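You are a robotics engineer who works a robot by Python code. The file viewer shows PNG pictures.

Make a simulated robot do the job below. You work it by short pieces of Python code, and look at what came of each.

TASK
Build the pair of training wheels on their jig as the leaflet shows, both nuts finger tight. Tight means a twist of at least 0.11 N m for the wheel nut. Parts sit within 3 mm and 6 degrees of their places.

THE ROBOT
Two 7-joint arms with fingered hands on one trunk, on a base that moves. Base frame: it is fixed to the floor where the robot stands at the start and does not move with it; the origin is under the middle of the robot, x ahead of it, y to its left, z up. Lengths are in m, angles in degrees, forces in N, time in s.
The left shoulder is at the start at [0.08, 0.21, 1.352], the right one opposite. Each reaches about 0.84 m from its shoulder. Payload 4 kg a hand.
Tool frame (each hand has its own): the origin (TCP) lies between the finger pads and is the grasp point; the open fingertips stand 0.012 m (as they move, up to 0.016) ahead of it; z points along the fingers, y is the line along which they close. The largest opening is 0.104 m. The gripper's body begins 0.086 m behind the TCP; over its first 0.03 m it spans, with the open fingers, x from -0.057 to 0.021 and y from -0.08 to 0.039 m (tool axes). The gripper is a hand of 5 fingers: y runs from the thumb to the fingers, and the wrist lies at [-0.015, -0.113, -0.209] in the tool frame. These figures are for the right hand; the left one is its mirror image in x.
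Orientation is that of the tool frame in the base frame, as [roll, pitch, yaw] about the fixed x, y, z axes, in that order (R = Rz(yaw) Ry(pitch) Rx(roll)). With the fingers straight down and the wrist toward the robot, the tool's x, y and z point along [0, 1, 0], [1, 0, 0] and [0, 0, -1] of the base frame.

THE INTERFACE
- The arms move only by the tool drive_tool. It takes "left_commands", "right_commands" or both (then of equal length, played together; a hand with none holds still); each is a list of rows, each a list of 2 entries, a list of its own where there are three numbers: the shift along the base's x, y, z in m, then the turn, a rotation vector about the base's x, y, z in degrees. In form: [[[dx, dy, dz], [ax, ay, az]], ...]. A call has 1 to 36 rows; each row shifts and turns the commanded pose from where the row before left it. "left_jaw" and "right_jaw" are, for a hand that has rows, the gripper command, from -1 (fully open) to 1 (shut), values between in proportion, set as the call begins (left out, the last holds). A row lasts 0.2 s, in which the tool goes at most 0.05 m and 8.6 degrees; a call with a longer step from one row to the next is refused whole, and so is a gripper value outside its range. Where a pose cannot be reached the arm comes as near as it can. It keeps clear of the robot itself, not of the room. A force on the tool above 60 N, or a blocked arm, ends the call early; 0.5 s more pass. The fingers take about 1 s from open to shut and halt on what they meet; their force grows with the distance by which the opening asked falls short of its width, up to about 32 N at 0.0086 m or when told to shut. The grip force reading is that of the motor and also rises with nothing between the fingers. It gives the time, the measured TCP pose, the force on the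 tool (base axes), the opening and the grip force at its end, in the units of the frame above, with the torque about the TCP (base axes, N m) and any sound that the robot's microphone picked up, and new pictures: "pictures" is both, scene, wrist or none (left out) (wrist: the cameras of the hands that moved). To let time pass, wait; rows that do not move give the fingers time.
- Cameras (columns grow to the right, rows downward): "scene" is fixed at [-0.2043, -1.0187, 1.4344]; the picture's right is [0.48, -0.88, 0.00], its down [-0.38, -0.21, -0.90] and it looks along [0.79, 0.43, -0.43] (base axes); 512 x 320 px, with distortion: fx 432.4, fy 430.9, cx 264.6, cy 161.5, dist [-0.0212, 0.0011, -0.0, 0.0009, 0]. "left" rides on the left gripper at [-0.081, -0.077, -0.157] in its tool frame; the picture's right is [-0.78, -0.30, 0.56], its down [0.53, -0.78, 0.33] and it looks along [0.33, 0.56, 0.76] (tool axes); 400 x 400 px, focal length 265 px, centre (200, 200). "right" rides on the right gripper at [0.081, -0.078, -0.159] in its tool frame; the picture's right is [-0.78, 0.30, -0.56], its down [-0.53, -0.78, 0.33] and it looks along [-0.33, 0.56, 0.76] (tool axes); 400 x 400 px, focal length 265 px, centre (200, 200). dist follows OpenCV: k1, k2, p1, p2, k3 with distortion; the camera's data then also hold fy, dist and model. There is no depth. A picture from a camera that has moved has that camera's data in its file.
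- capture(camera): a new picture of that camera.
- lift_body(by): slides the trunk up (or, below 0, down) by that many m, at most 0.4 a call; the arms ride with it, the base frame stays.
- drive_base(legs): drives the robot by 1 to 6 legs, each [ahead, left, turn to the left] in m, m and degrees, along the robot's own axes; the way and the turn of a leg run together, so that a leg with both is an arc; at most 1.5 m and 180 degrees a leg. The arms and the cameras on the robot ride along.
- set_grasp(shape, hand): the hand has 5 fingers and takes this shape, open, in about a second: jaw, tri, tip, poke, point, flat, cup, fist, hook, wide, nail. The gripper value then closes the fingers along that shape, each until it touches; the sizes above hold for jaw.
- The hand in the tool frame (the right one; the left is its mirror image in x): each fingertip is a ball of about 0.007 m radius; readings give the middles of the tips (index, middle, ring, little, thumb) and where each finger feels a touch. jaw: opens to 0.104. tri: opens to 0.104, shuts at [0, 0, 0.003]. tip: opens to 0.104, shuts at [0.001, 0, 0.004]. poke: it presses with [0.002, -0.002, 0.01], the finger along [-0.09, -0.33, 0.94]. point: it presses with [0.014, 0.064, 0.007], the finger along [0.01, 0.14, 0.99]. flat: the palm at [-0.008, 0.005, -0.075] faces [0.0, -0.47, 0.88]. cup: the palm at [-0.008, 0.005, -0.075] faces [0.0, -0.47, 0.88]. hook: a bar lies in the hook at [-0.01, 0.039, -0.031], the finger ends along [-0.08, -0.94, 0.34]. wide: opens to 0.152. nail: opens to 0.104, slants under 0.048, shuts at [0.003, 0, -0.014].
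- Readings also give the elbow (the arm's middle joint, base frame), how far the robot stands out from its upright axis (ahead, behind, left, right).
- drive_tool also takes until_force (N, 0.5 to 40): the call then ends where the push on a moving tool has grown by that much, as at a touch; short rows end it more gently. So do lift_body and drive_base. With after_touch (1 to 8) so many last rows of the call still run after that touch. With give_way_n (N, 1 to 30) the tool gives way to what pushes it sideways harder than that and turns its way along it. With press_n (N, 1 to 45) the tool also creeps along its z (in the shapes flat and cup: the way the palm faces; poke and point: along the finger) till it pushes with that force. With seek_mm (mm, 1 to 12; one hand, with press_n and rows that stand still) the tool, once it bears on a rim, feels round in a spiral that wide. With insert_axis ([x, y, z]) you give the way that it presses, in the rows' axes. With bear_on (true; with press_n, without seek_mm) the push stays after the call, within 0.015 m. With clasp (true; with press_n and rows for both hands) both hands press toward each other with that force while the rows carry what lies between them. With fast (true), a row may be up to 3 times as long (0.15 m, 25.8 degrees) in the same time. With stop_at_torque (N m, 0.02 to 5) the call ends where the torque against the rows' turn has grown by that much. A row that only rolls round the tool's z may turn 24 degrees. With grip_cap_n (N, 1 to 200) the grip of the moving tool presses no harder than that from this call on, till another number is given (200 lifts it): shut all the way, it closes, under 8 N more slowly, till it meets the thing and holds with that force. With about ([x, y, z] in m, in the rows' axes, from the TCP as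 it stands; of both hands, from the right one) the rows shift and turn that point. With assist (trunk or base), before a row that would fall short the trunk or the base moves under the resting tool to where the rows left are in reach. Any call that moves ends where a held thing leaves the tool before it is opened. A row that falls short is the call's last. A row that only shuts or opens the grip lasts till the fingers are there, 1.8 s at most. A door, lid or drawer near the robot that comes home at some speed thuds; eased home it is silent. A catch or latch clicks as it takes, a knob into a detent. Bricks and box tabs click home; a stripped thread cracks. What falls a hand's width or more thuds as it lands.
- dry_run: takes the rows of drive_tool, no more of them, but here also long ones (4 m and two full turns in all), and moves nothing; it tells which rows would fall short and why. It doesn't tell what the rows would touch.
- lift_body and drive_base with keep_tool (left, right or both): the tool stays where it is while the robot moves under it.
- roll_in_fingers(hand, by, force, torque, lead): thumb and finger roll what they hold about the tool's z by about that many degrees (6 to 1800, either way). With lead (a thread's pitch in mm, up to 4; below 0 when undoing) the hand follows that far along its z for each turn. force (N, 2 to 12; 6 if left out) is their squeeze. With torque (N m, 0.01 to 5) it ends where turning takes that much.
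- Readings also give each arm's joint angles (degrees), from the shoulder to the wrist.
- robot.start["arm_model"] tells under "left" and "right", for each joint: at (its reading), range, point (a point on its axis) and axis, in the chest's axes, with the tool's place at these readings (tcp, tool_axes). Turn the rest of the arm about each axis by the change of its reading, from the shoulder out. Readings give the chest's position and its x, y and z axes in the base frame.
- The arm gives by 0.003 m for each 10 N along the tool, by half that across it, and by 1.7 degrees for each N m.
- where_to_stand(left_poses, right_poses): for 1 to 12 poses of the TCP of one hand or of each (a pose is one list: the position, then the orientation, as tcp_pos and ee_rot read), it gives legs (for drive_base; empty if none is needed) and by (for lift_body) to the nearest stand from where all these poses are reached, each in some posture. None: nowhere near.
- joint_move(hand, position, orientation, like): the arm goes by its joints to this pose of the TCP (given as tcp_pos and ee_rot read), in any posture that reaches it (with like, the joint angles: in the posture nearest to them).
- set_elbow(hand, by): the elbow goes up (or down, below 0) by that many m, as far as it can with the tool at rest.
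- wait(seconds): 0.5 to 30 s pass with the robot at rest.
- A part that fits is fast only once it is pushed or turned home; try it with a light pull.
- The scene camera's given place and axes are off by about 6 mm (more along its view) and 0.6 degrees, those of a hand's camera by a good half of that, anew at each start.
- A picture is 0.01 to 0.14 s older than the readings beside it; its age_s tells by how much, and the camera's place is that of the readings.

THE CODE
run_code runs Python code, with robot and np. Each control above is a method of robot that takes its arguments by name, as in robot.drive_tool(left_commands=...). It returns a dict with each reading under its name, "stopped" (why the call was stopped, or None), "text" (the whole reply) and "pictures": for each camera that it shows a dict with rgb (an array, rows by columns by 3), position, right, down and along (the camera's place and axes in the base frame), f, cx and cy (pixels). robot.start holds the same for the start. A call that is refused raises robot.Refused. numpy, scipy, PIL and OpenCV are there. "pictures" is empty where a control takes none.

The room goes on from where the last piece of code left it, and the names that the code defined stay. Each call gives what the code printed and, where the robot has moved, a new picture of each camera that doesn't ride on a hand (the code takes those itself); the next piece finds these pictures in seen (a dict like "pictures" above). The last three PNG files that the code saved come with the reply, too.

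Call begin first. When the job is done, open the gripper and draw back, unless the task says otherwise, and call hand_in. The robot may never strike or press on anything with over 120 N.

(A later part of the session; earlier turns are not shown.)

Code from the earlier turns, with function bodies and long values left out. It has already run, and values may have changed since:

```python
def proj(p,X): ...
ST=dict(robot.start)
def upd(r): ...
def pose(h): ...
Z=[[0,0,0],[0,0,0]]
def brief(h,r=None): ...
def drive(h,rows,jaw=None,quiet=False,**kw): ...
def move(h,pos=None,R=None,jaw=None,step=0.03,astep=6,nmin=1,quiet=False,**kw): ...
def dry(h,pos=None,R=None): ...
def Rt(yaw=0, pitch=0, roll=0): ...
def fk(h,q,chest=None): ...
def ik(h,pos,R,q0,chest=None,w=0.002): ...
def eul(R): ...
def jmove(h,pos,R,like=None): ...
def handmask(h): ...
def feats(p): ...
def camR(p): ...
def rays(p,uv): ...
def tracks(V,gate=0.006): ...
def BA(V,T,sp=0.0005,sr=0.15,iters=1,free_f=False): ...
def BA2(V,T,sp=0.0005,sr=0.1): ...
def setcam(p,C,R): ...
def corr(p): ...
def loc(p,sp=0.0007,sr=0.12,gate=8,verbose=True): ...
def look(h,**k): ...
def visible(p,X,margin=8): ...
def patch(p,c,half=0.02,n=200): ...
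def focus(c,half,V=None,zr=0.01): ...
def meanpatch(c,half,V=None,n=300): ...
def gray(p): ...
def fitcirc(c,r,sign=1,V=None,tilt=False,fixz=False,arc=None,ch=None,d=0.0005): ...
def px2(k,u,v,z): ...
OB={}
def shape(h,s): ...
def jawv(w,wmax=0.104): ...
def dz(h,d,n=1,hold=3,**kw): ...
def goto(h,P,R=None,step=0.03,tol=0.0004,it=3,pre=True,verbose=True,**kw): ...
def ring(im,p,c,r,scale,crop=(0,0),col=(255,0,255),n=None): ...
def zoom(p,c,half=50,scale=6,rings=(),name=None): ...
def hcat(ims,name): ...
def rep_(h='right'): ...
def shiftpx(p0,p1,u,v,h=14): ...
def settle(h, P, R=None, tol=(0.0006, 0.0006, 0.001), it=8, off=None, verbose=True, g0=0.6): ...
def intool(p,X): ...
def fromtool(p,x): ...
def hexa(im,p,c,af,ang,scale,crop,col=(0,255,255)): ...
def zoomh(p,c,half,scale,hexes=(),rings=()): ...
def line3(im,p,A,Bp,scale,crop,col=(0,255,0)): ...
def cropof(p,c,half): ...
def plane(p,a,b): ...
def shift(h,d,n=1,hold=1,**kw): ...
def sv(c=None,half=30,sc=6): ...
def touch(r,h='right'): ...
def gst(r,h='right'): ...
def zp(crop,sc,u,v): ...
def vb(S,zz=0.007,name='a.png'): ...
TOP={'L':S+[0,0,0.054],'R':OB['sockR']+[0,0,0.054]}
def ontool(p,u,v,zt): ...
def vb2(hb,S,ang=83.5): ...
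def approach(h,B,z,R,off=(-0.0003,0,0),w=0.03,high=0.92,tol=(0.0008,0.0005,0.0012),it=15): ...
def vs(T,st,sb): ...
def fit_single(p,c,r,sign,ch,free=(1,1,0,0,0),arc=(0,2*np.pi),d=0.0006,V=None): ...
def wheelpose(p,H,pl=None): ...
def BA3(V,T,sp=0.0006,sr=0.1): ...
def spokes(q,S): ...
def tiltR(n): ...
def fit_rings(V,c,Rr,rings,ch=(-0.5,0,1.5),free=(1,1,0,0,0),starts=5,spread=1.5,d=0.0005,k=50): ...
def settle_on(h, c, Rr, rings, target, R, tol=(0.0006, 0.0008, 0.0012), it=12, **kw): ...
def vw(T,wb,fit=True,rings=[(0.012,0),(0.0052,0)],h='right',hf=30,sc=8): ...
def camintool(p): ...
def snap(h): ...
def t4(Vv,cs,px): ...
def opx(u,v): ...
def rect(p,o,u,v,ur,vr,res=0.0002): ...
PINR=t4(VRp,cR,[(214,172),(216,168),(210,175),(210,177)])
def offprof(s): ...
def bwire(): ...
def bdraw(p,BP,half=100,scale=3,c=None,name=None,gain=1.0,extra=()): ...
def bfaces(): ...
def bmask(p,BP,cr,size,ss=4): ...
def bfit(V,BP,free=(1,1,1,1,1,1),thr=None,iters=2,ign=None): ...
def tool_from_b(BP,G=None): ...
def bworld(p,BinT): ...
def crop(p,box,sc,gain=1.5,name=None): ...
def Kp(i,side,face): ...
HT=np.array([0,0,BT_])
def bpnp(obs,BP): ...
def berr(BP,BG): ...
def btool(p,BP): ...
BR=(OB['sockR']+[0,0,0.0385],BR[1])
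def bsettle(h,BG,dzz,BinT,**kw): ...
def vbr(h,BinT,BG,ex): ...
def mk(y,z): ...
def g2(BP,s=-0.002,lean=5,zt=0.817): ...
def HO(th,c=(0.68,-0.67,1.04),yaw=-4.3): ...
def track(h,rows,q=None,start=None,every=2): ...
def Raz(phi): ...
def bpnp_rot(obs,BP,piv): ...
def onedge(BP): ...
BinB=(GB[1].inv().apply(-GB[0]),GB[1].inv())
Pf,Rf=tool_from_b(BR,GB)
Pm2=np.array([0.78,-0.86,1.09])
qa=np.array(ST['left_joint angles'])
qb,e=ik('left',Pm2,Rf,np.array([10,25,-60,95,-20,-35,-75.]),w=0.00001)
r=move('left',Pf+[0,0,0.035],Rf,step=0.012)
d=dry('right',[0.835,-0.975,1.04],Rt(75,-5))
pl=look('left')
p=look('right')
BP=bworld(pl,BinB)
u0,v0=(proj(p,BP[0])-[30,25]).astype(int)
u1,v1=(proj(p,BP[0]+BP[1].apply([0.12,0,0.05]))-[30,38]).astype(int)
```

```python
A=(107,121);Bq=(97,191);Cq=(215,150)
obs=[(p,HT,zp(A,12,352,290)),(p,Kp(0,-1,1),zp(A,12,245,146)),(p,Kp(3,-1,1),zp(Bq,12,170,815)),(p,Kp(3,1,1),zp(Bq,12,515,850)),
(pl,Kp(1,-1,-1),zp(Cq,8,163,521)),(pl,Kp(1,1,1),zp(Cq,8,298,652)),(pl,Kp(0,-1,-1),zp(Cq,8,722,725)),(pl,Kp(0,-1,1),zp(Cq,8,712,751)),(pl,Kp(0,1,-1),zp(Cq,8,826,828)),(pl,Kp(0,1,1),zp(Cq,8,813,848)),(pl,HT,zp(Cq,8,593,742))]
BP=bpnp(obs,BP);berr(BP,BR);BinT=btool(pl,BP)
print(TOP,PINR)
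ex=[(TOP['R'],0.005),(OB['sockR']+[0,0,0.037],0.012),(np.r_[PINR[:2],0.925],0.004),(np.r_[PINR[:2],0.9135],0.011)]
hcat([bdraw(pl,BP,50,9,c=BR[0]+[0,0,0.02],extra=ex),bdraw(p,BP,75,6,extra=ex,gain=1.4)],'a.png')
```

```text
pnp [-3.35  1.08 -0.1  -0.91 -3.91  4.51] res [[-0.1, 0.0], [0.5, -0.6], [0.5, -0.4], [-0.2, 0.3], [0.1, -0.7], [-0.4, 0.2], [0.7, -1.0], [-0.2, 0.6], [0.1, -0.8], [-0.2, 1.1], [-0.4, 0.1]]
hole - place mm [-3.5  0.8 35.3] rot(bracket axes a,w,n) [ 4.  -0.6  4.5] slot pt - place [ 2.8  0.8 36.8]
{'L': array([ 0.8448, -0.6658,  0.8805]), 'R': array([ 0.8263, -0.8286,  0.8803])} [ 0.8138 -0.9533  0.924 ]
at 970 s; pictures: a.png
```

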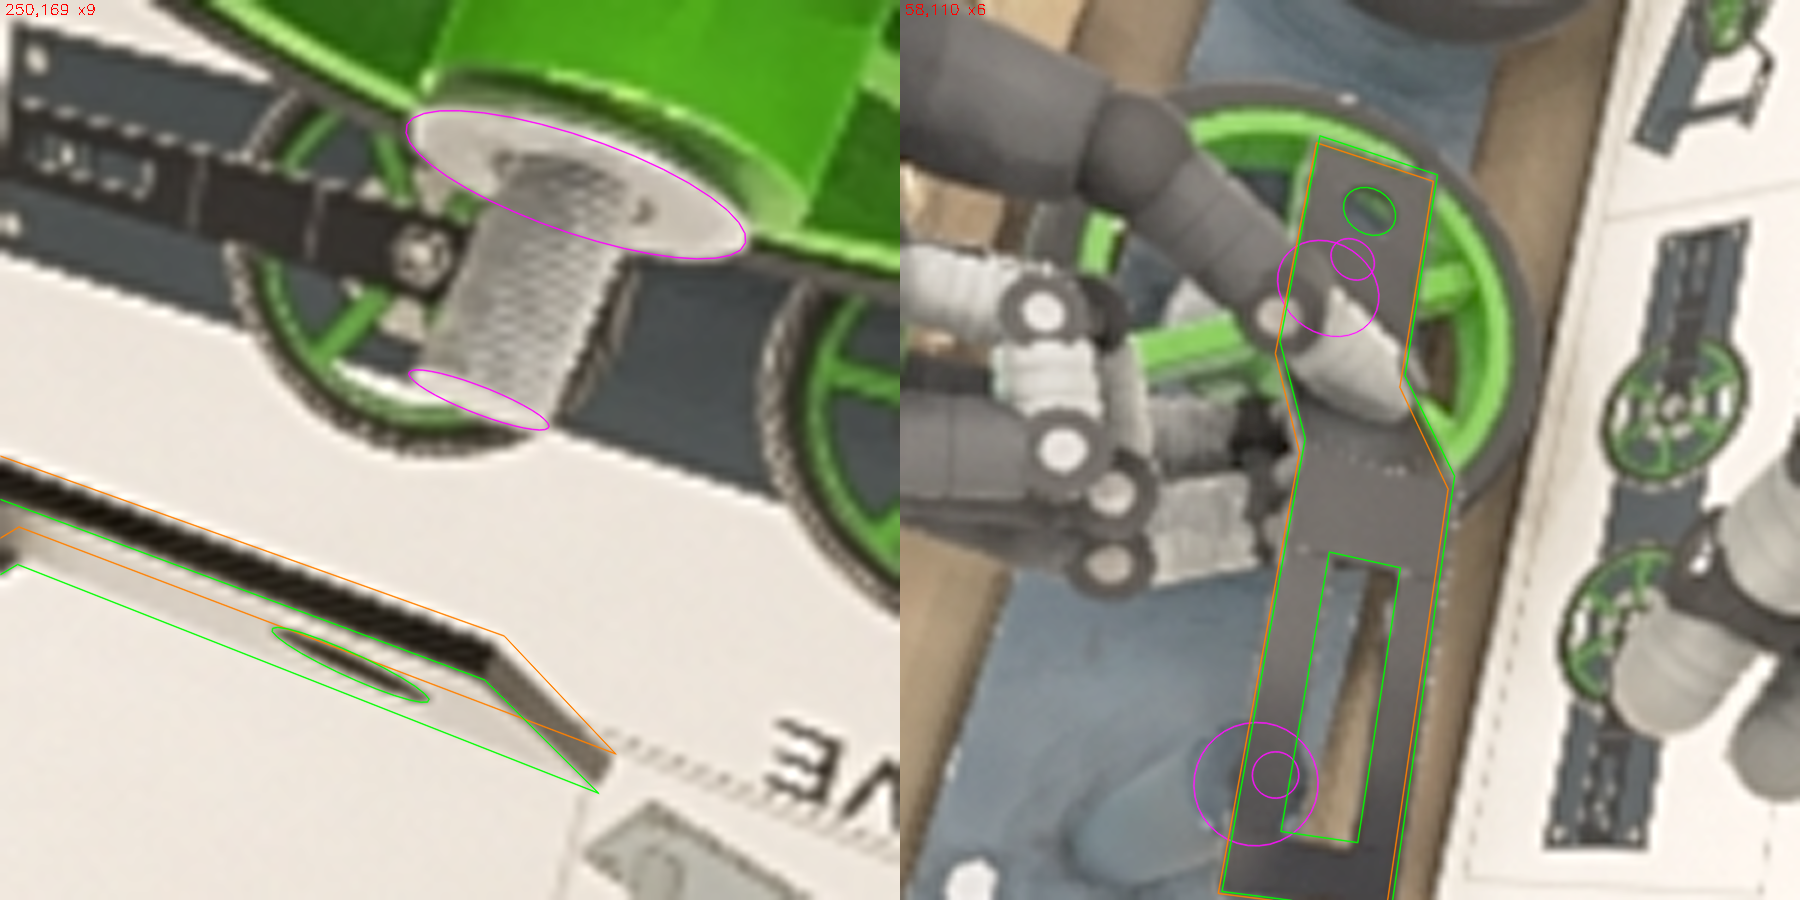

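```python
pl=bsettle('left',BR,0.030,BinT,tol=(0.001,0.001,0.0015),it=4)
pl=bsettle('left',BR,0.0215,BinT,tol=(0.0005,0.0005,0.001),it=8)
pl=look('left');p=look('right');BP=bworld(pl,BinT);berr(BP,BR);print(ST['left_joint angles'])
hcat([bdraw(pl,BP,50,9,c=BR[0]+[0,0,0.02],extra=ex),bdraw(p,BP,75,6,extra=ex,gain=1.4)],'a.png')
```

```text
settle left [ 0.8169 -0.885   0.921 ] [-0.1  0.3  0. ] loc [[3.4, -0.8, -5.4], [-0.0, -0.7, -0.3]]
settle left [ 0.8166 -0.8855  0.9117] [-0.1  0.1 -0.1] loc [[-0.2, -0.6, -8.8], [-0.5, 0.9, -0.3], [0.5, -0.3, 0.5]]
loc left: 31/53 inl, shift mm [ 0.84 -0.37  0.15] rot [-0.02  0.01  0.01]
loc right: 77/100 inl, shift mm [0.45 1.07 0.12] rot [0.1  0.01 0.05]
hole - place mm [-0.5  0.3 21. ] rot(bracket axes a,w,n) [0.1 0.1 0.1] slot pt - place [-0.3  0.1 20.7]
[17.6, 39.0, -89.0, 72.2, -16.0, -24.5, -57.2]
at 972 s; pictures: scene, a.png
```

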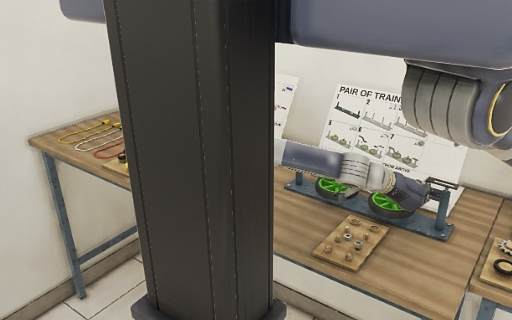

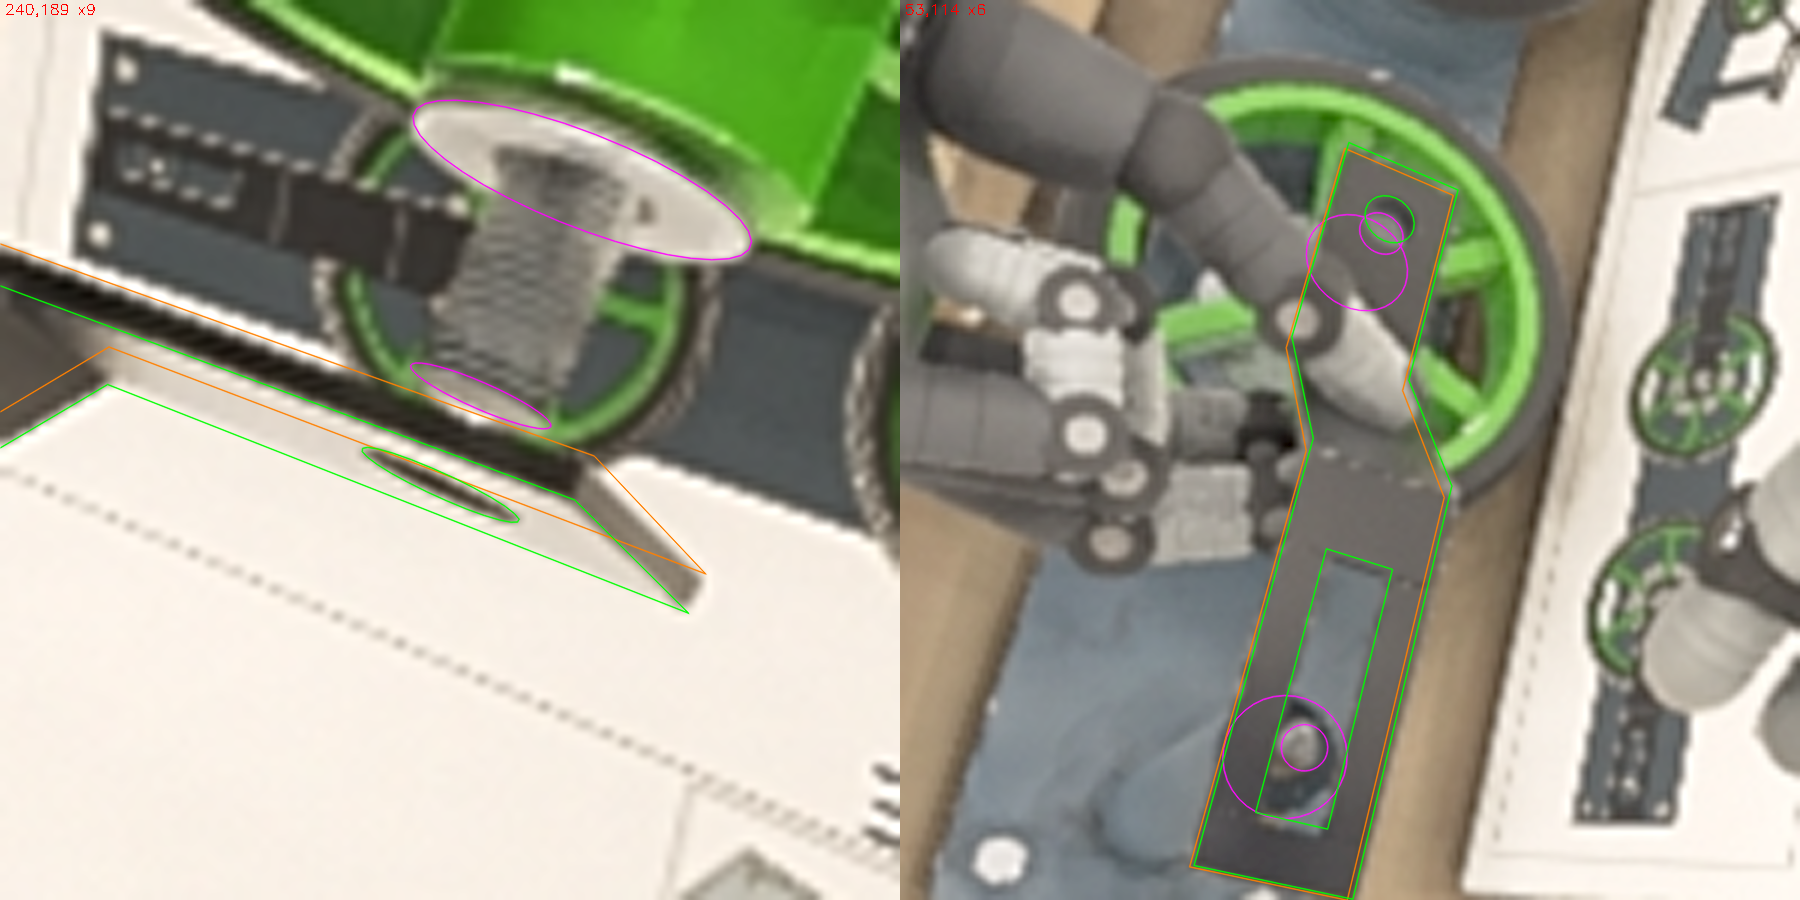

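```python
r=drive('left',[[[0.00003,0,-0.001],[0,0,0]]]*9+[Z]*3,until_force=2.5);gst(r,'left')
pl=look('left');p=look('right');BP=bworld(pl,BinT);berr(BP,BR)
hcat([bdraw(pl,BP,50,9,c=BR[0]+[0,0,0.015],extra=ex),bdraw(p,BP,75,6,gain=1.4)],'a.png')
```

```text
left t=974.9 pos [ 0.8163 -0.8855  0.9043] rot [-96.3, -50.8, -96.1] F [-0.1, 0.4, -0.7] M [0.03, -0.01, 0.04] open 0.0003 grip 13.9
   > left_mean force: [-0.31, -0.34, -1.02]
   > left_touch: [[-0.0078, 0.001, 0.0047], [0.0087, 0.0, 0.0032], -, -, [0.0, -0.0022, 0.0027]]
   > right_mean force: [0.16, 0.16, 0.09]
   > left joints allow a turn about the tool's z of: [130.0, -100.0]
  t 974.9 open 0.0003 grip 13.9 tips [-0.0082, 0.0057, 0.0043] [-0.0005, -0.0066, 0.0031] ['left_touch: [[-0.0078, 0.001, 0.0047], [0.0087, 0.0, 0.0032], -, -, [0.0, -0.0022, 0.0027]]'] ['left_mean force: [-0.31, -0.34, -1.02]']
loc left: 29/49 inl, shift mm [0.3  0.63 0.89] rot [-0.   -0.12  0.1 ]
loc right: 80/106 inl, shift mm [0.33 1.01 0.06] rot [ 0.11 -0.01  0.05]
hole - place mm [-0.4  0.4 12.6] rot(bracket axes a,w,n) [0.2 0.1 0.1] slot pt - place [-0.3  0.3 12.4]
at 975 s; pictures: scene, a.png
```

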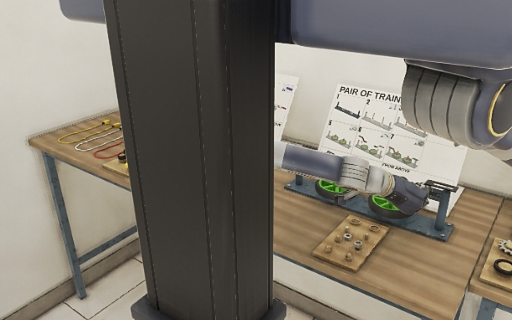

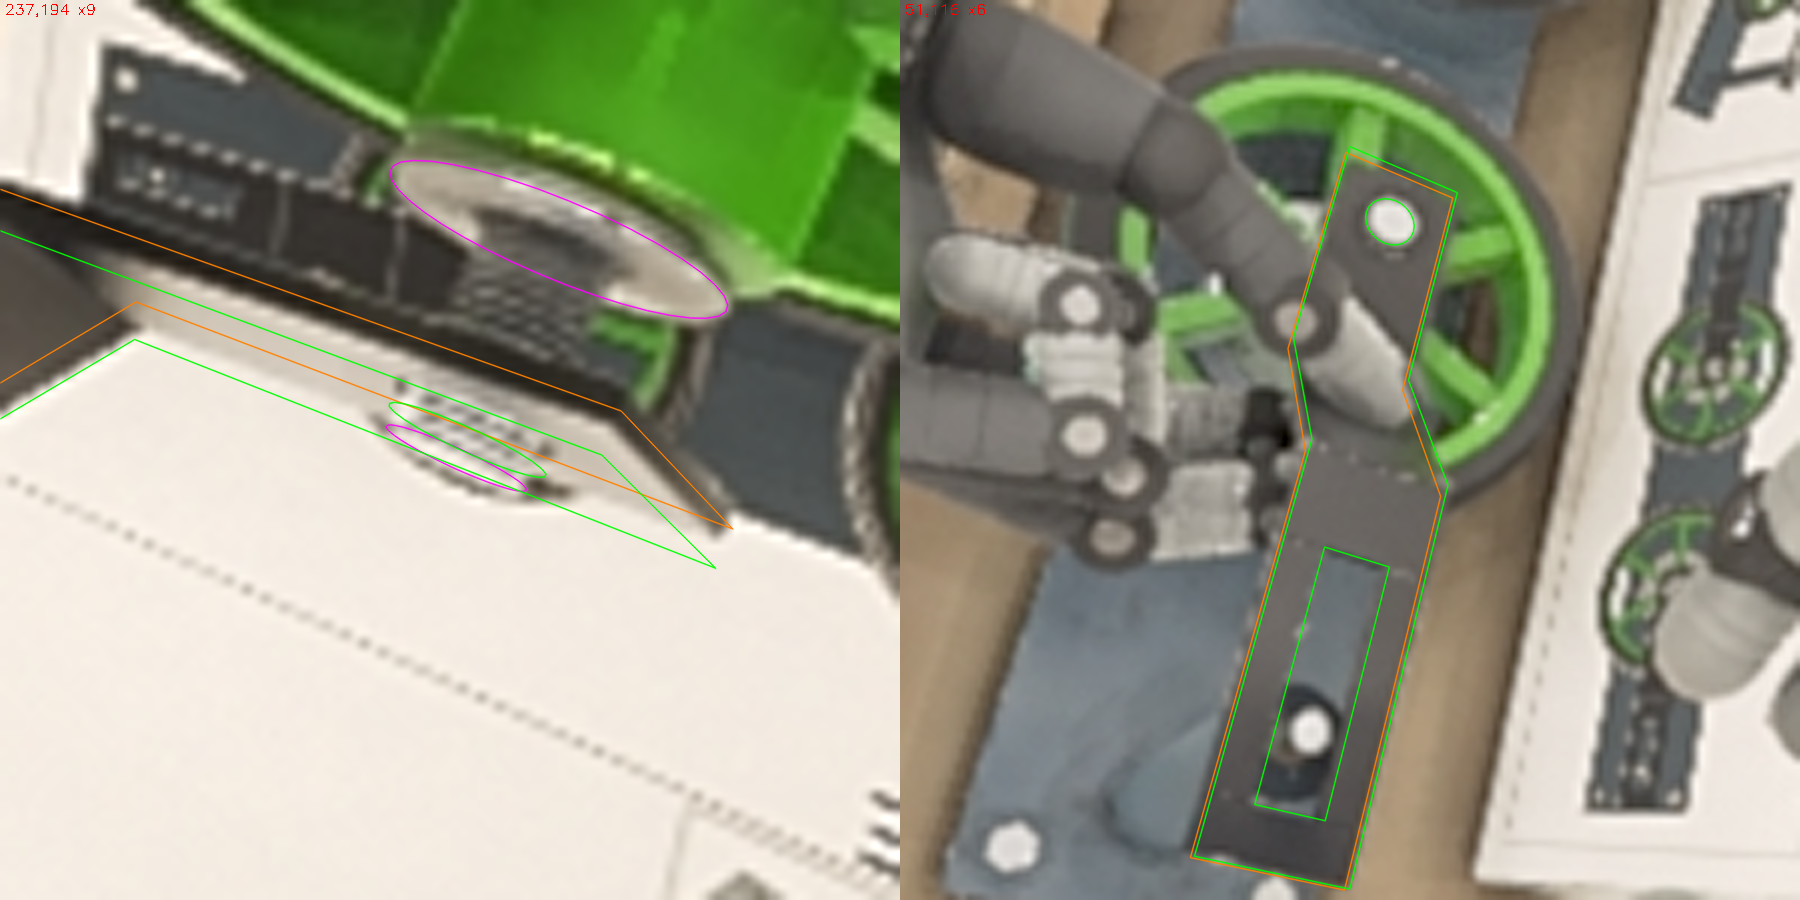

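```python
r=drive('left',[[[0,0,-0.001],[0,0,0]]]*14+[Z]*2,until_force=2.5)
r=drive('left',[Z]*3);gst(r,'left')
pl=look('left');p=look('right');BP=bworld(pl,BinT);berr(BP,BR)
hcat([bdraw(pl,BR,50,9,c=BR[0]+[0,0,0.005],extra=ex),bdraw(p,BR,75,6,gain=1.4)],'a.png')
```

```text
left t=978.2 pos [ 0.8178 -0.8841  0.8919] rot [-96.1, -50.8, -96.3] F [-0.5, -1.3, 1.2] M [-0.02, 0.03, 0.01] open 0.0003 grip 13.8 STOP: stopped in row 14 (left hand): the force on the tool changed by as much as was asked; the commanded pose now lies on the row's line, as far along as the tool got
   > left_touch: [[-0.0089, 0.0003, 0.003], [0.0087, -0.0001, 0.0028], -, -, [-0.0002, -0.0034, 0.0025]]
   > left joints allow a turn about the tool's z of: [120.0, -100.0]
   > stopped in row 14 (left hand): the force on the tool changed by as much as was asked; the commanded pose now lies on the row's line, as far along as the tool got
left t=978.8 pos [ 0.8179 -0.884   0.892 ] rot [-96.1, -50.8, -96.3] F [0.2, -0.4, 0.2] M [-0.01, -0.01, -0.01] open 0.0003 grip 14.2
   > left_mean force: [-0.26, -0.14, 0.28]
   > left_touch: [[-0.0087, -0.0007, 0.0029], [0.0089, -0.0004, 0.0024], -, -, [0.0, -0.0024, 0.0029]]
   > right_mean force: [-0.29, -0.34, 0.06]
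   > left joints allow a turn about the tool's z of: [120.0, -100.0]
  t 978.8 open 0.0003 grip 14.2 tips [-0.0087, 0.005, 0.0039] [-0.0002, -0.0073, 0.0035] ['left_touch: [[-0.0087, -0.0007, 0.0029], [0.0089, -0.0004, 0.0024], -, -, [0.0, -0.0024, 0.0029]]'] ['left_mean force: [-0.26, -0.14, 0.28]']
loc left: 23/37 inl, shift mm [ 0.34 -0.2   0.95] rot [-0.01 -0.06  0.01]
loc right: 76/96 inl, shift mm [0.35 0.98 0.08] rot [ 0.12 -0.01  0.05]
hole - place mm [0.1 0.5 1.5] rot(bracket axes a,w,n) [0.2 0.1 0.1] slot pt - place [-0.   0.5  1.3]
at 979 s; pictures: scene, a.png
```

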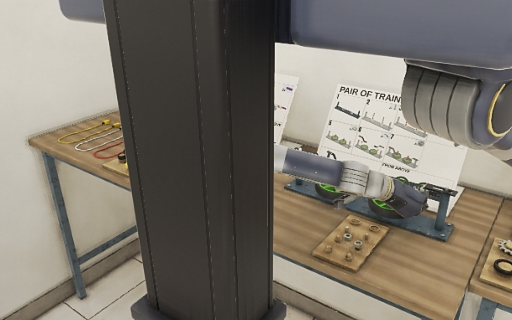

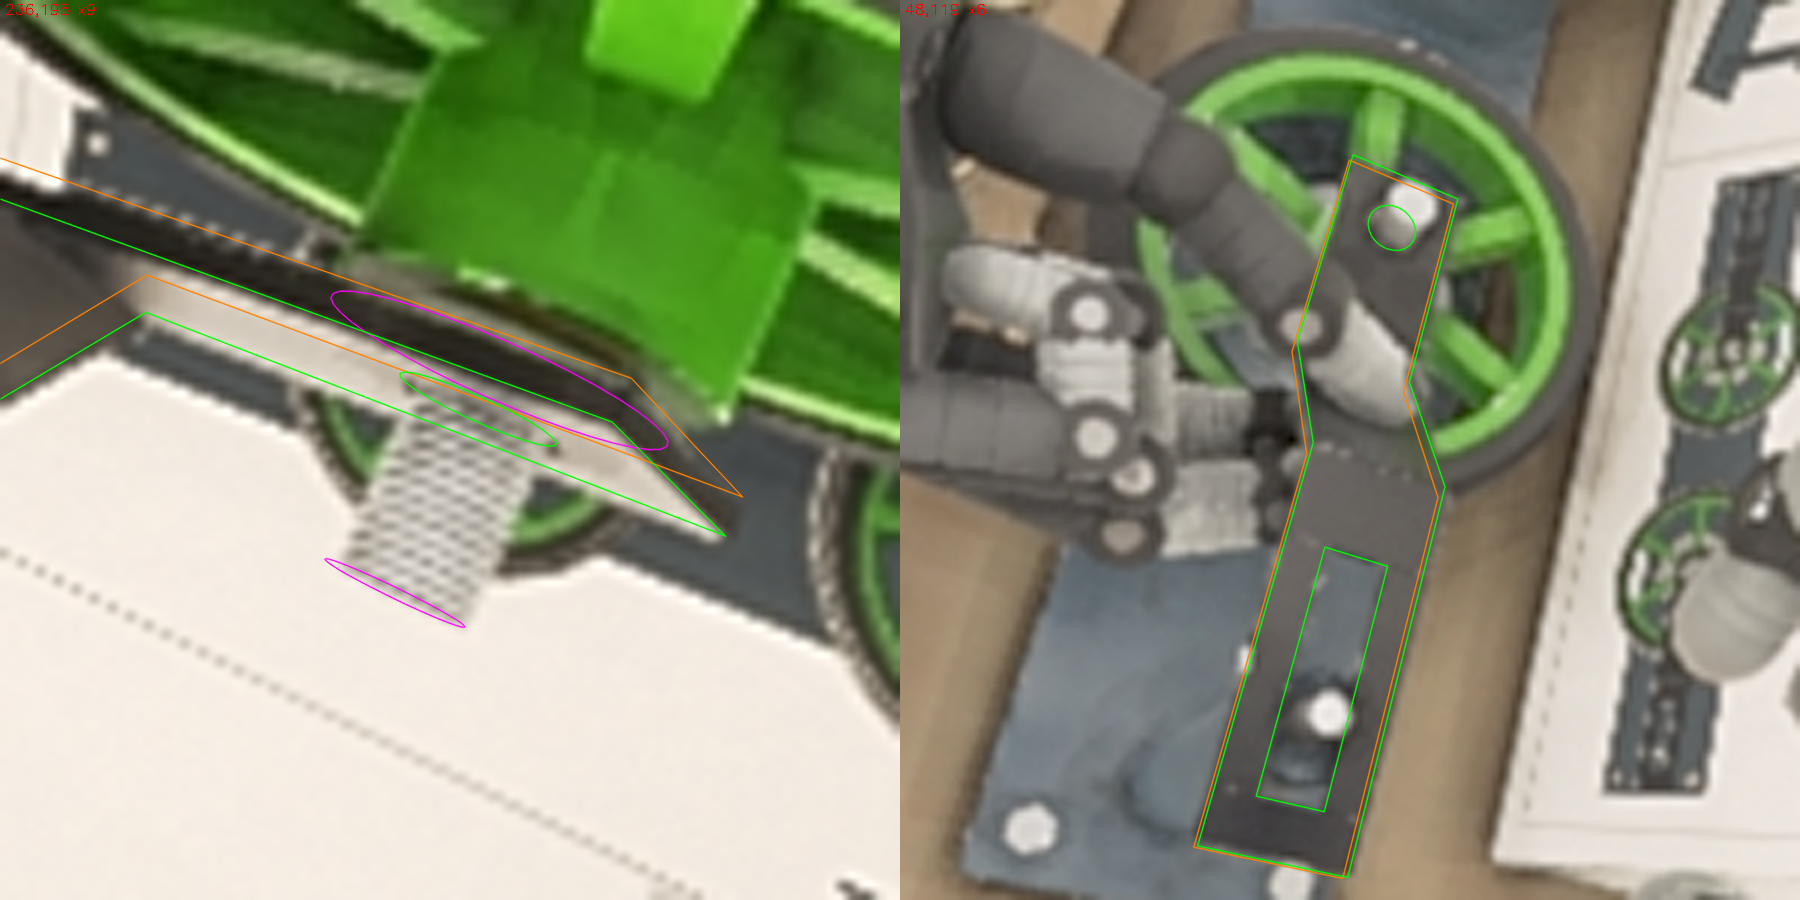

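```python
r=drive('left',[Z]*4,jaw=jawv(0.018));gst(r,'left')
Pl,Rl=pose('left')
r=shift('left',Rl.apply([0,0,-0.04])+[0,0,0.002],8,hold=1,until_force=3)
pl=look('left');p=look('right')
hcat([bdraw(pl,BR,50,9,c=BR[0]+[0,0,0.005],extra=ex),bdraw(p,BR,75,6,gain=1.4)],'a.png')
```

```text
left t=980.8 pos [ 0.818  -0.884   0.8919] rot [-96.1, -50.8, -96.3] F [-0.2, -0.2, 0.0] M [-0.03, -0.02, 0.01] open 0.0181 grip 0.0
   > left_mean force: [0.19, 0.12, 0.06]
   > right_mean force: [0.02, 0.11, 0.09]
   > left joints allow a turn about the tool's z of: [120.0, -100.0]
  t 980.8 open 0.0181 grip 0.0 tips [-0.0087, 0.0156, 0.0047] [-0.0003, -0.0167, 0.0033] [] ['left_mean force: [0.19, 0.12, 0.06]']
left t=982.8 pos [ 0.7764 -0.8771  0.8967] rot [-96.1, -50.8, -96.3] F [0.2, -0.4, -0.3] M [0.0, 0.02, 0.02] open 0.0181 grip 0.0
   > left joints allow a turn about the tool's z of: [140.0, -120.0]
loc left: 28/39 inl, shift mm [ 0.65 -0.82  0.82] rot [-0.03 -0.03 -0.04]
loc right: 82/104 inl, shift mm [ 0.51  1.25 -0.17] rot [ 0.11 -0.01  0.03]
at 983 s; pictures: scene, a.png
```

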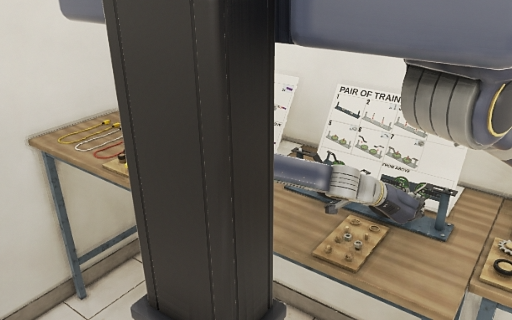

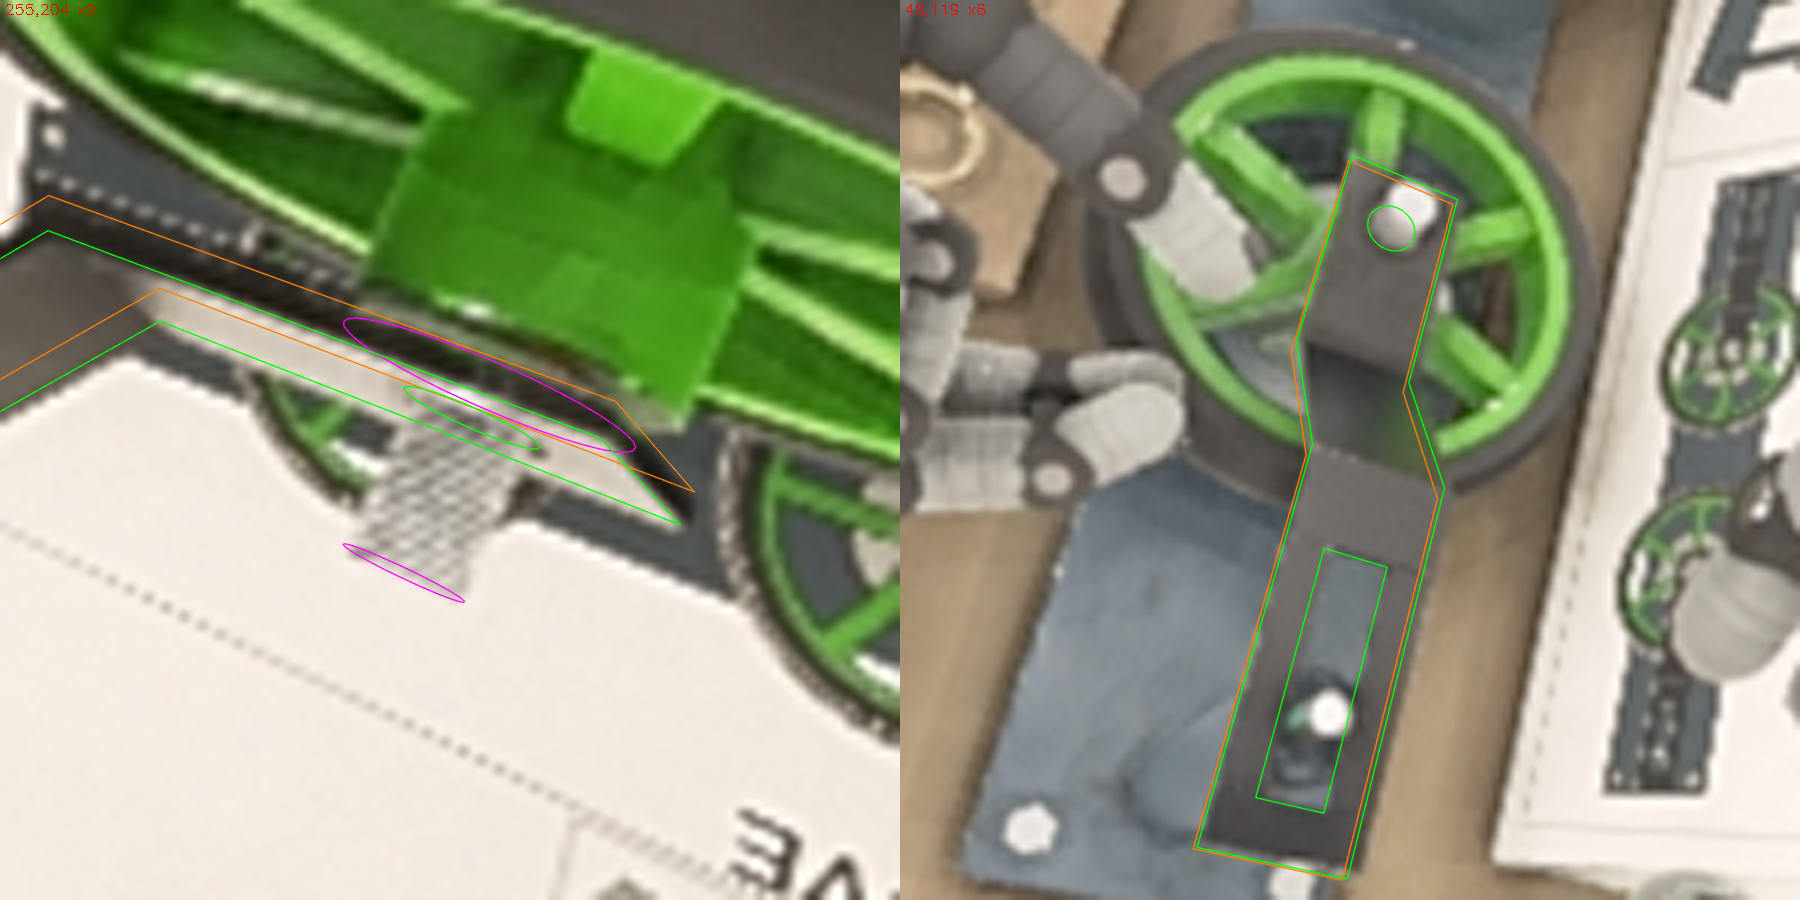

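```python
r=move('left',[0.75,-0.86,0.96],Rl,step=0.015,quiet=True);r=move('left',[0.73,-0.72,1.02],Rl,quiet=True);print(ST['left_joint angles'],ST['left_elbow'])
p=look('right');im1=crop(p,(0,0,400,400),2,gain=1.2)
d=dry('left',[0.68,-0.66,1.02],Raz(-100))
if 'every row' in d['text']:
    move('left',[0.68,-0.66,1.02],Raz(-100));move('left',[0.66,-0.68,1.0],Rt(0));print(ST['left_joint angles'],ST['left_elbow'])
pl=look('left');hcat([crop(pl,(0,0,400,400),2,gain=1.2),im1],'a.png')
```

```text
[66.7, 56.9, -120.3, 116.9, -2.6, -29.5, -64.3] [0.4388, -0.3218, 1.1392]
loc right: 84/105 inl, shift mm [ 0.08  0.73 -0.36] rot [ 0.08 -0.02  0.04]
every row is in reach
left fingertips at the last pose, as now bent (base frame): [[0.668, -0.674, 1.017], [0.686, -0.678, 1.017], [0.706, -0.658, 1.076], [0.718, -0.659, 1.082], [0.683, -0.644, 1.018]]
left t=989.7 pos [ 0.6806 -0.6602  1.02  ] rot [-180.0, -0.2, -10.1] F [-0.9, -1.1, -0.3] M [-0.02, 0.01, 0.0] open 0.0181 grip 0.0
   > left joints allow a turn about the tool's z of: [140.0, -190.0]
left t=993.3 pos [ 0.6598 -0.6809  0.9999] rot [-179.9, 0.1, 83.7] F [0.1, -0.1, 0.6] M [-0.01, -0.01, -0.04] open 0.0181 grip 0.2
   > left joints allow a turn about the tool's z of: [50.0, -90.0]
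[47.2, 71.0, -104.2, 124.2, 29.9, -82.0, 80.4] [0.5283, -0.3491, 1.204]
loc left: 289/327 inl, shift mm [-0.08 -0.13 -0.07] rot [-0.08  0.09 -0.18]
at 993 s; pictures: scene, a.png
```

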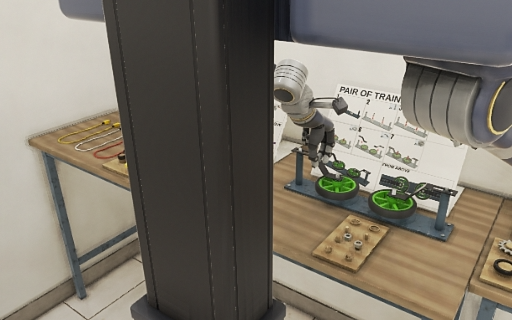

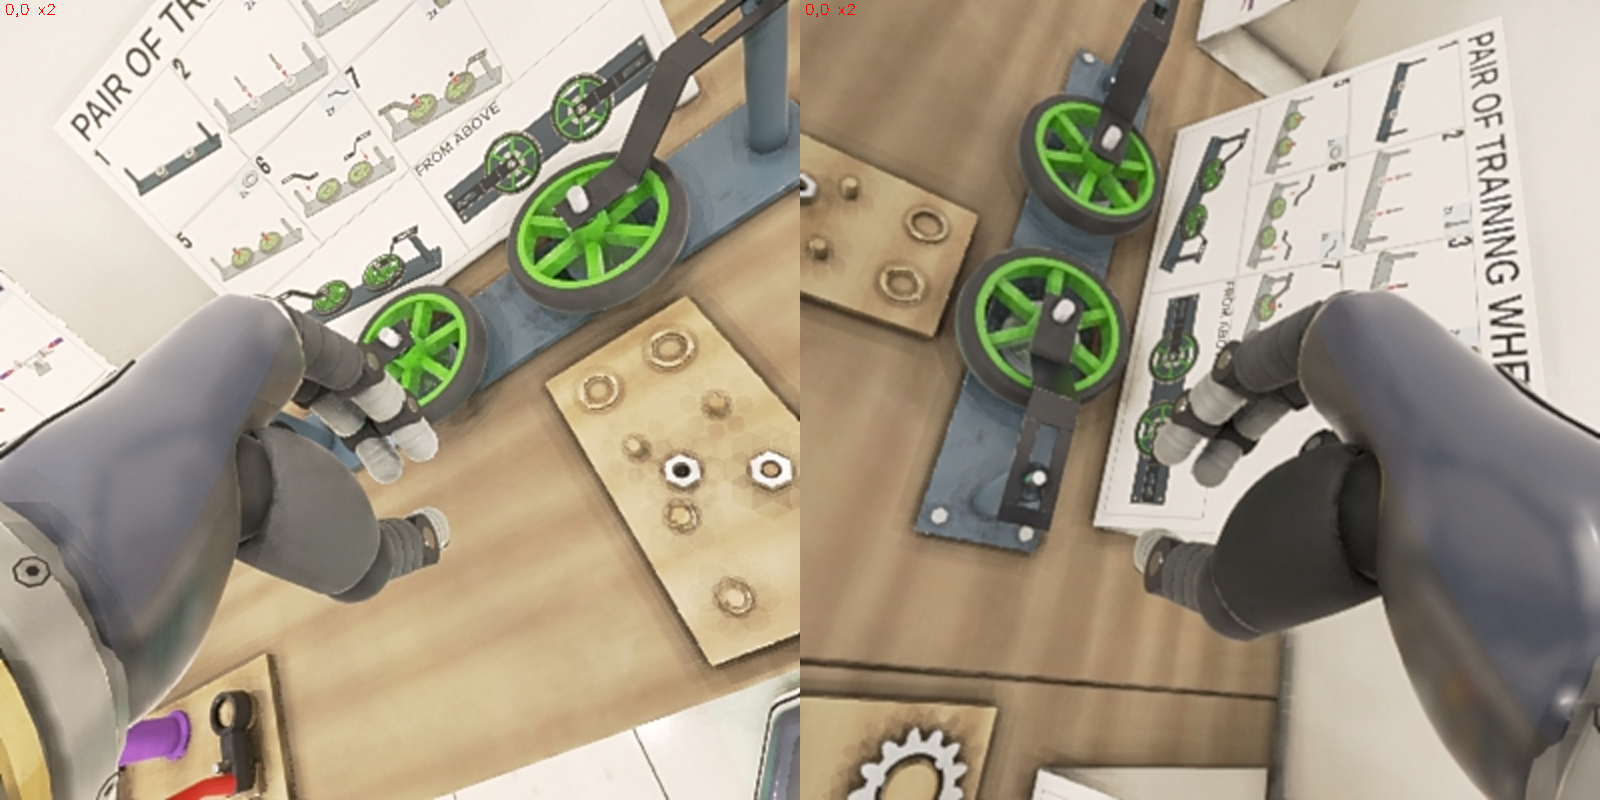

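```python
move('right',[0.70,-1.04,1.06],Rt(55,5),quiet=True)
d=dry('right',[0.575,-1.01,0.95],Rt(50,10))
if 'every row' in d['text']: move('right',[0.575,-1.01,0.95],Rt(50,10));print(ST['right_joint angles'],ST['right_elbow'])
r=shape('left','tip');r=drive('left',[Z]*3,jaw=jawv(0.028),grip_cap_n=6,quiet=True)
N=OB['nutR'].copy()
move('left',[N[0],N[1]+0.02,0.92],Rt(0));move('left',[N[0],N[1],0.865],Rt(0),step=0.015)
print(ST['left_fingertips'],ST['left_joint angles'],ST['left_elbow'])
pl=look('left');p=look('right')
hx=[(N,0.017,0)]
hcat([crop(pl,(0,0,400,400),2,gain=1.2),crop(p,(0,0,400,400),2,gain=1.2)],'a.png')
hcat([zoom(pl,N,40,9,[(N,0.005),(N,0.0085)]),zoom(p,N,40,9,[(N,0.005),(N,0.0085)])],'b.png')
```

```text
every row is in reach
right fingertips at the last pose, as now bent (base frame): [[0.581, -0.991, 0.95], [0.594, -1.004, 0.95], [0.58, -1.039, 1.004], [0.586, -1.049, 1.01], [0.561, -1.023, 0.944]]
right t=996.6 pos [ 0.5749 -1.0086  0.9506] rot [170.4, 0.2, 134.0] F [0.1, 0.1, 0.2] M [-0.03, -0.03, 0.01] open 0.0214 grip 0.0
   > right joints allow a turn about the tool's z of: [160.0, -230.0]
[70.8, -4.4, -33.8, 117.9, 45.7, -103.8, -69.9] [0.2803, -0.9399, 0.9959]
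left t=1000.9 pos [ 0.6324 -0.7821  0.9212] rot [-179.8, 0.0, 83.7] F [0.0, -0.2, -0.2] M [-0.01, -0.02, 0.0] open 0.0265 grip 0.1
   > left joints allow a turn about the tool's z of: [70.0, -90.0]
left t=1002.1 pos [ 0.63   -0.7991  0.8623] rot [179.7, -0.4, 83.3] F [0.1, -0.2, 0.3] M [0.01, -0.01, 0.0] open 0.0265 grip 0.1
   > left joints allow a turn about the tool's z of: [80.0, -100.0]
[[0.0, 0.0211, 0.0038], [0.0091, -0.0038, -0.0475], [0.0246, -0.0067, -0.0545], [0.0359, -0.0075, -0.0621], [-0.0001, -0.0222, 0.0028]] [19.2, 52.4, -112.3, 99.2, 10.5, -80.9, 96.5] [0.5666, -0.4787, 1.121]
loc left: 162/203 inl, shift mm [-1.47 -0.2   0.04] rot [0.05 0.07 0.06]
loc right: 117/133 inl, shift mm [ 0.21 -0.42 -0.19] rot [-0.07 -0.04 -0.05]
at 1002 s; pictures: scene, a.png, b.png
```

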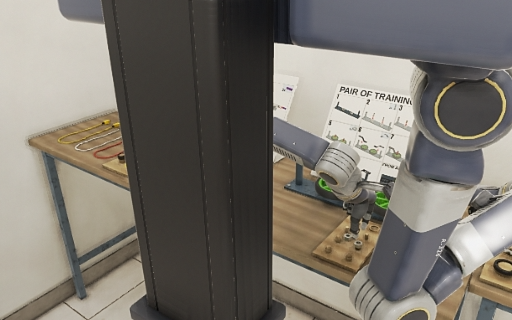

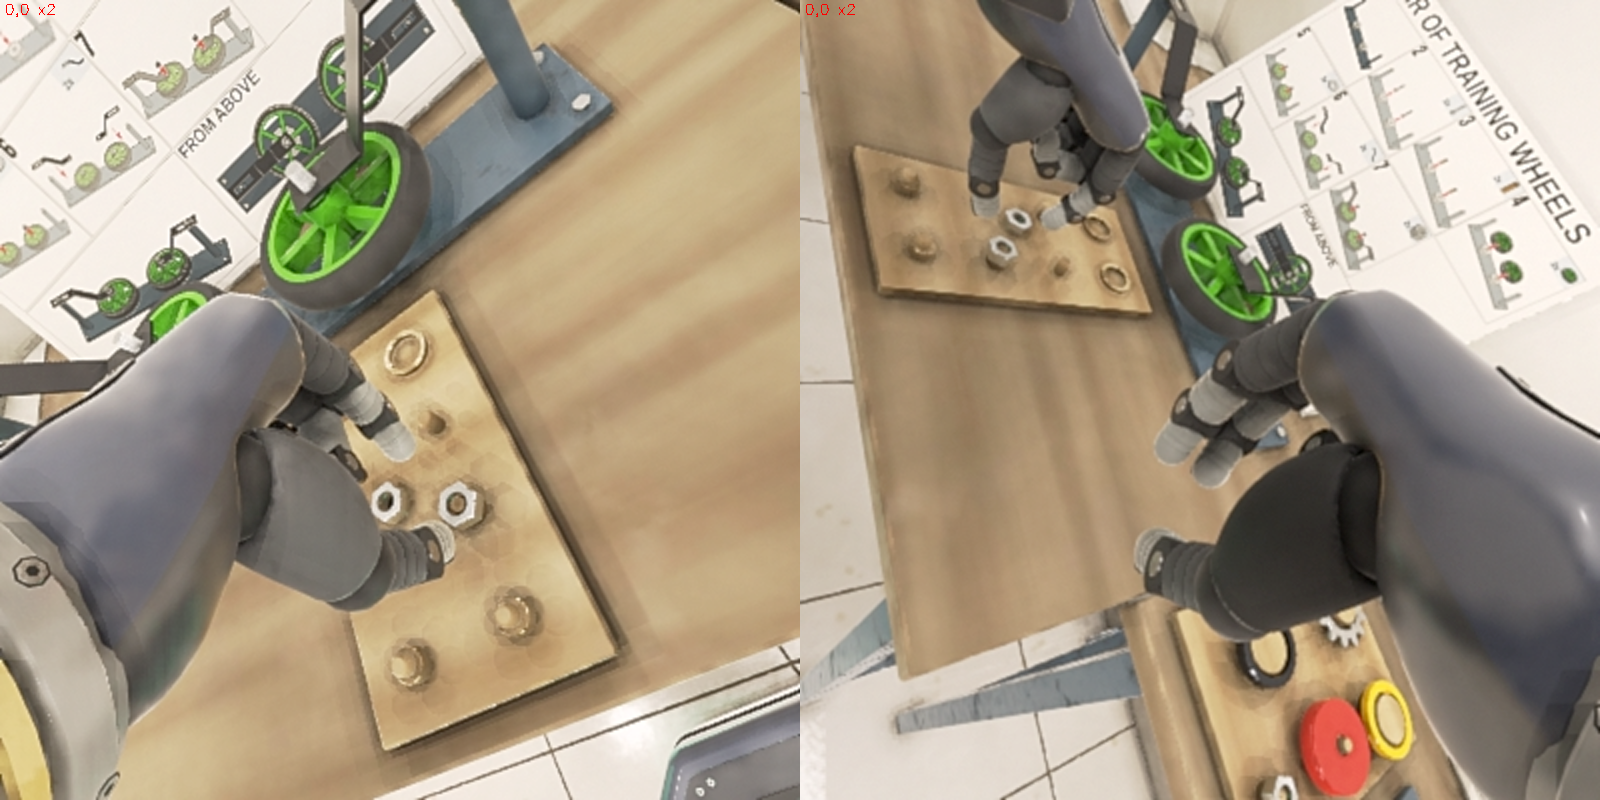

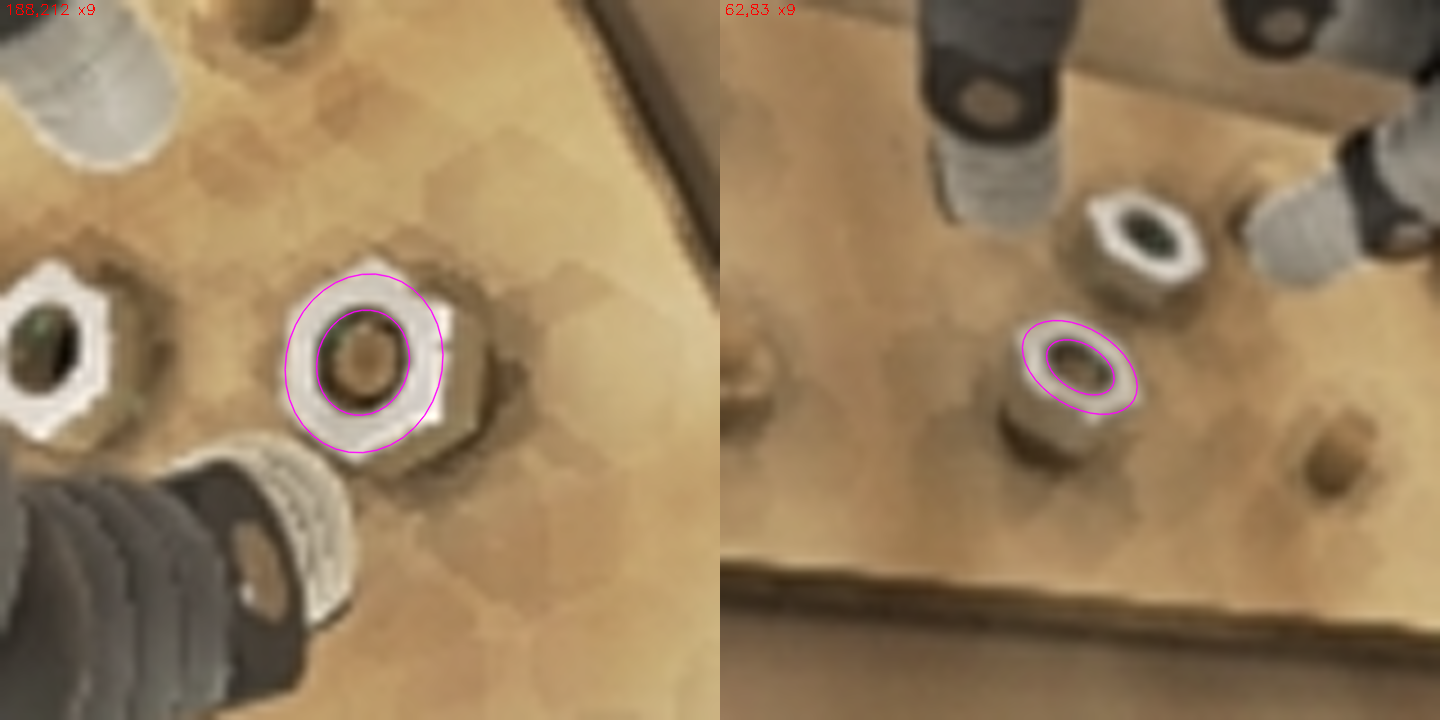

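```python
r=drive('left',[Z]*3,jaw=jawv(0.0245),quiet=True);print(ST['left_opening'],ST['left_fingertips'])
pl=settle('left',[N[0],N[1],0.845],Rt(0),tol=(0.0006,0.0006,0.002))
r=drive('left',[[[0,0,-0.003],[0,0,0]]]*6+[Z],until_force=3);gst(r,'left')
pl=look('left');p=look('right');print(pl['tcpc'][0],intool(pl,N))
hx=[(N,0.017,83.5)]
hcat([zoomh(pl,N,40,9,hx),zoomh(p,N,40,9,hx)],'b.png')
```

```text
0.0235 [[0.0007, 0.0195, 0.0045], [0.0091, -0.0038, -0.0475], [0.025, -0.0084, -0.0555], [0.0366, -0.008, -0.061], [0.0, -0.0202, 0.0029]]
settle left [ 0.6315 -0.7999  0.8451] [ 0.1  0.  -0.1] loc [[0.9, -0.8, -18.6], [-0.4, -1.6, -0.5], [-0.1, -0.3, -0.1]]
left t=1006.3 pos [ 0.6308 -0.7992  0.8261] rot [-180.0, 0.1, 83.5] F [-0.7, -0.1, 0.6] M [0.0, -0.03, -0.01] open 0.0241 grip 0.1
   > left joints allow a turn about the tool's z of: [360.0, -110.0]
  t 1006.3 open 0.0241 grip 0.1 tips [0.0007, 0.0195, 0.0045] [0.0, -0.0202, 0.0029] [] []
loc left: 95/126 inl, shift mm [ 0.05  0.48 -0.58] rot [0.08 0.11 0.01]
loc right: 119/139 inl, shift mm [ 0.15 -0.39 -0.02] rot [-0.05 -0.03 -0.06]
[ 0.6307 -0.8     0.8271] [-0.0001  0.0007  0.0007]
at 1006 s; pictures: scene, b.png
```

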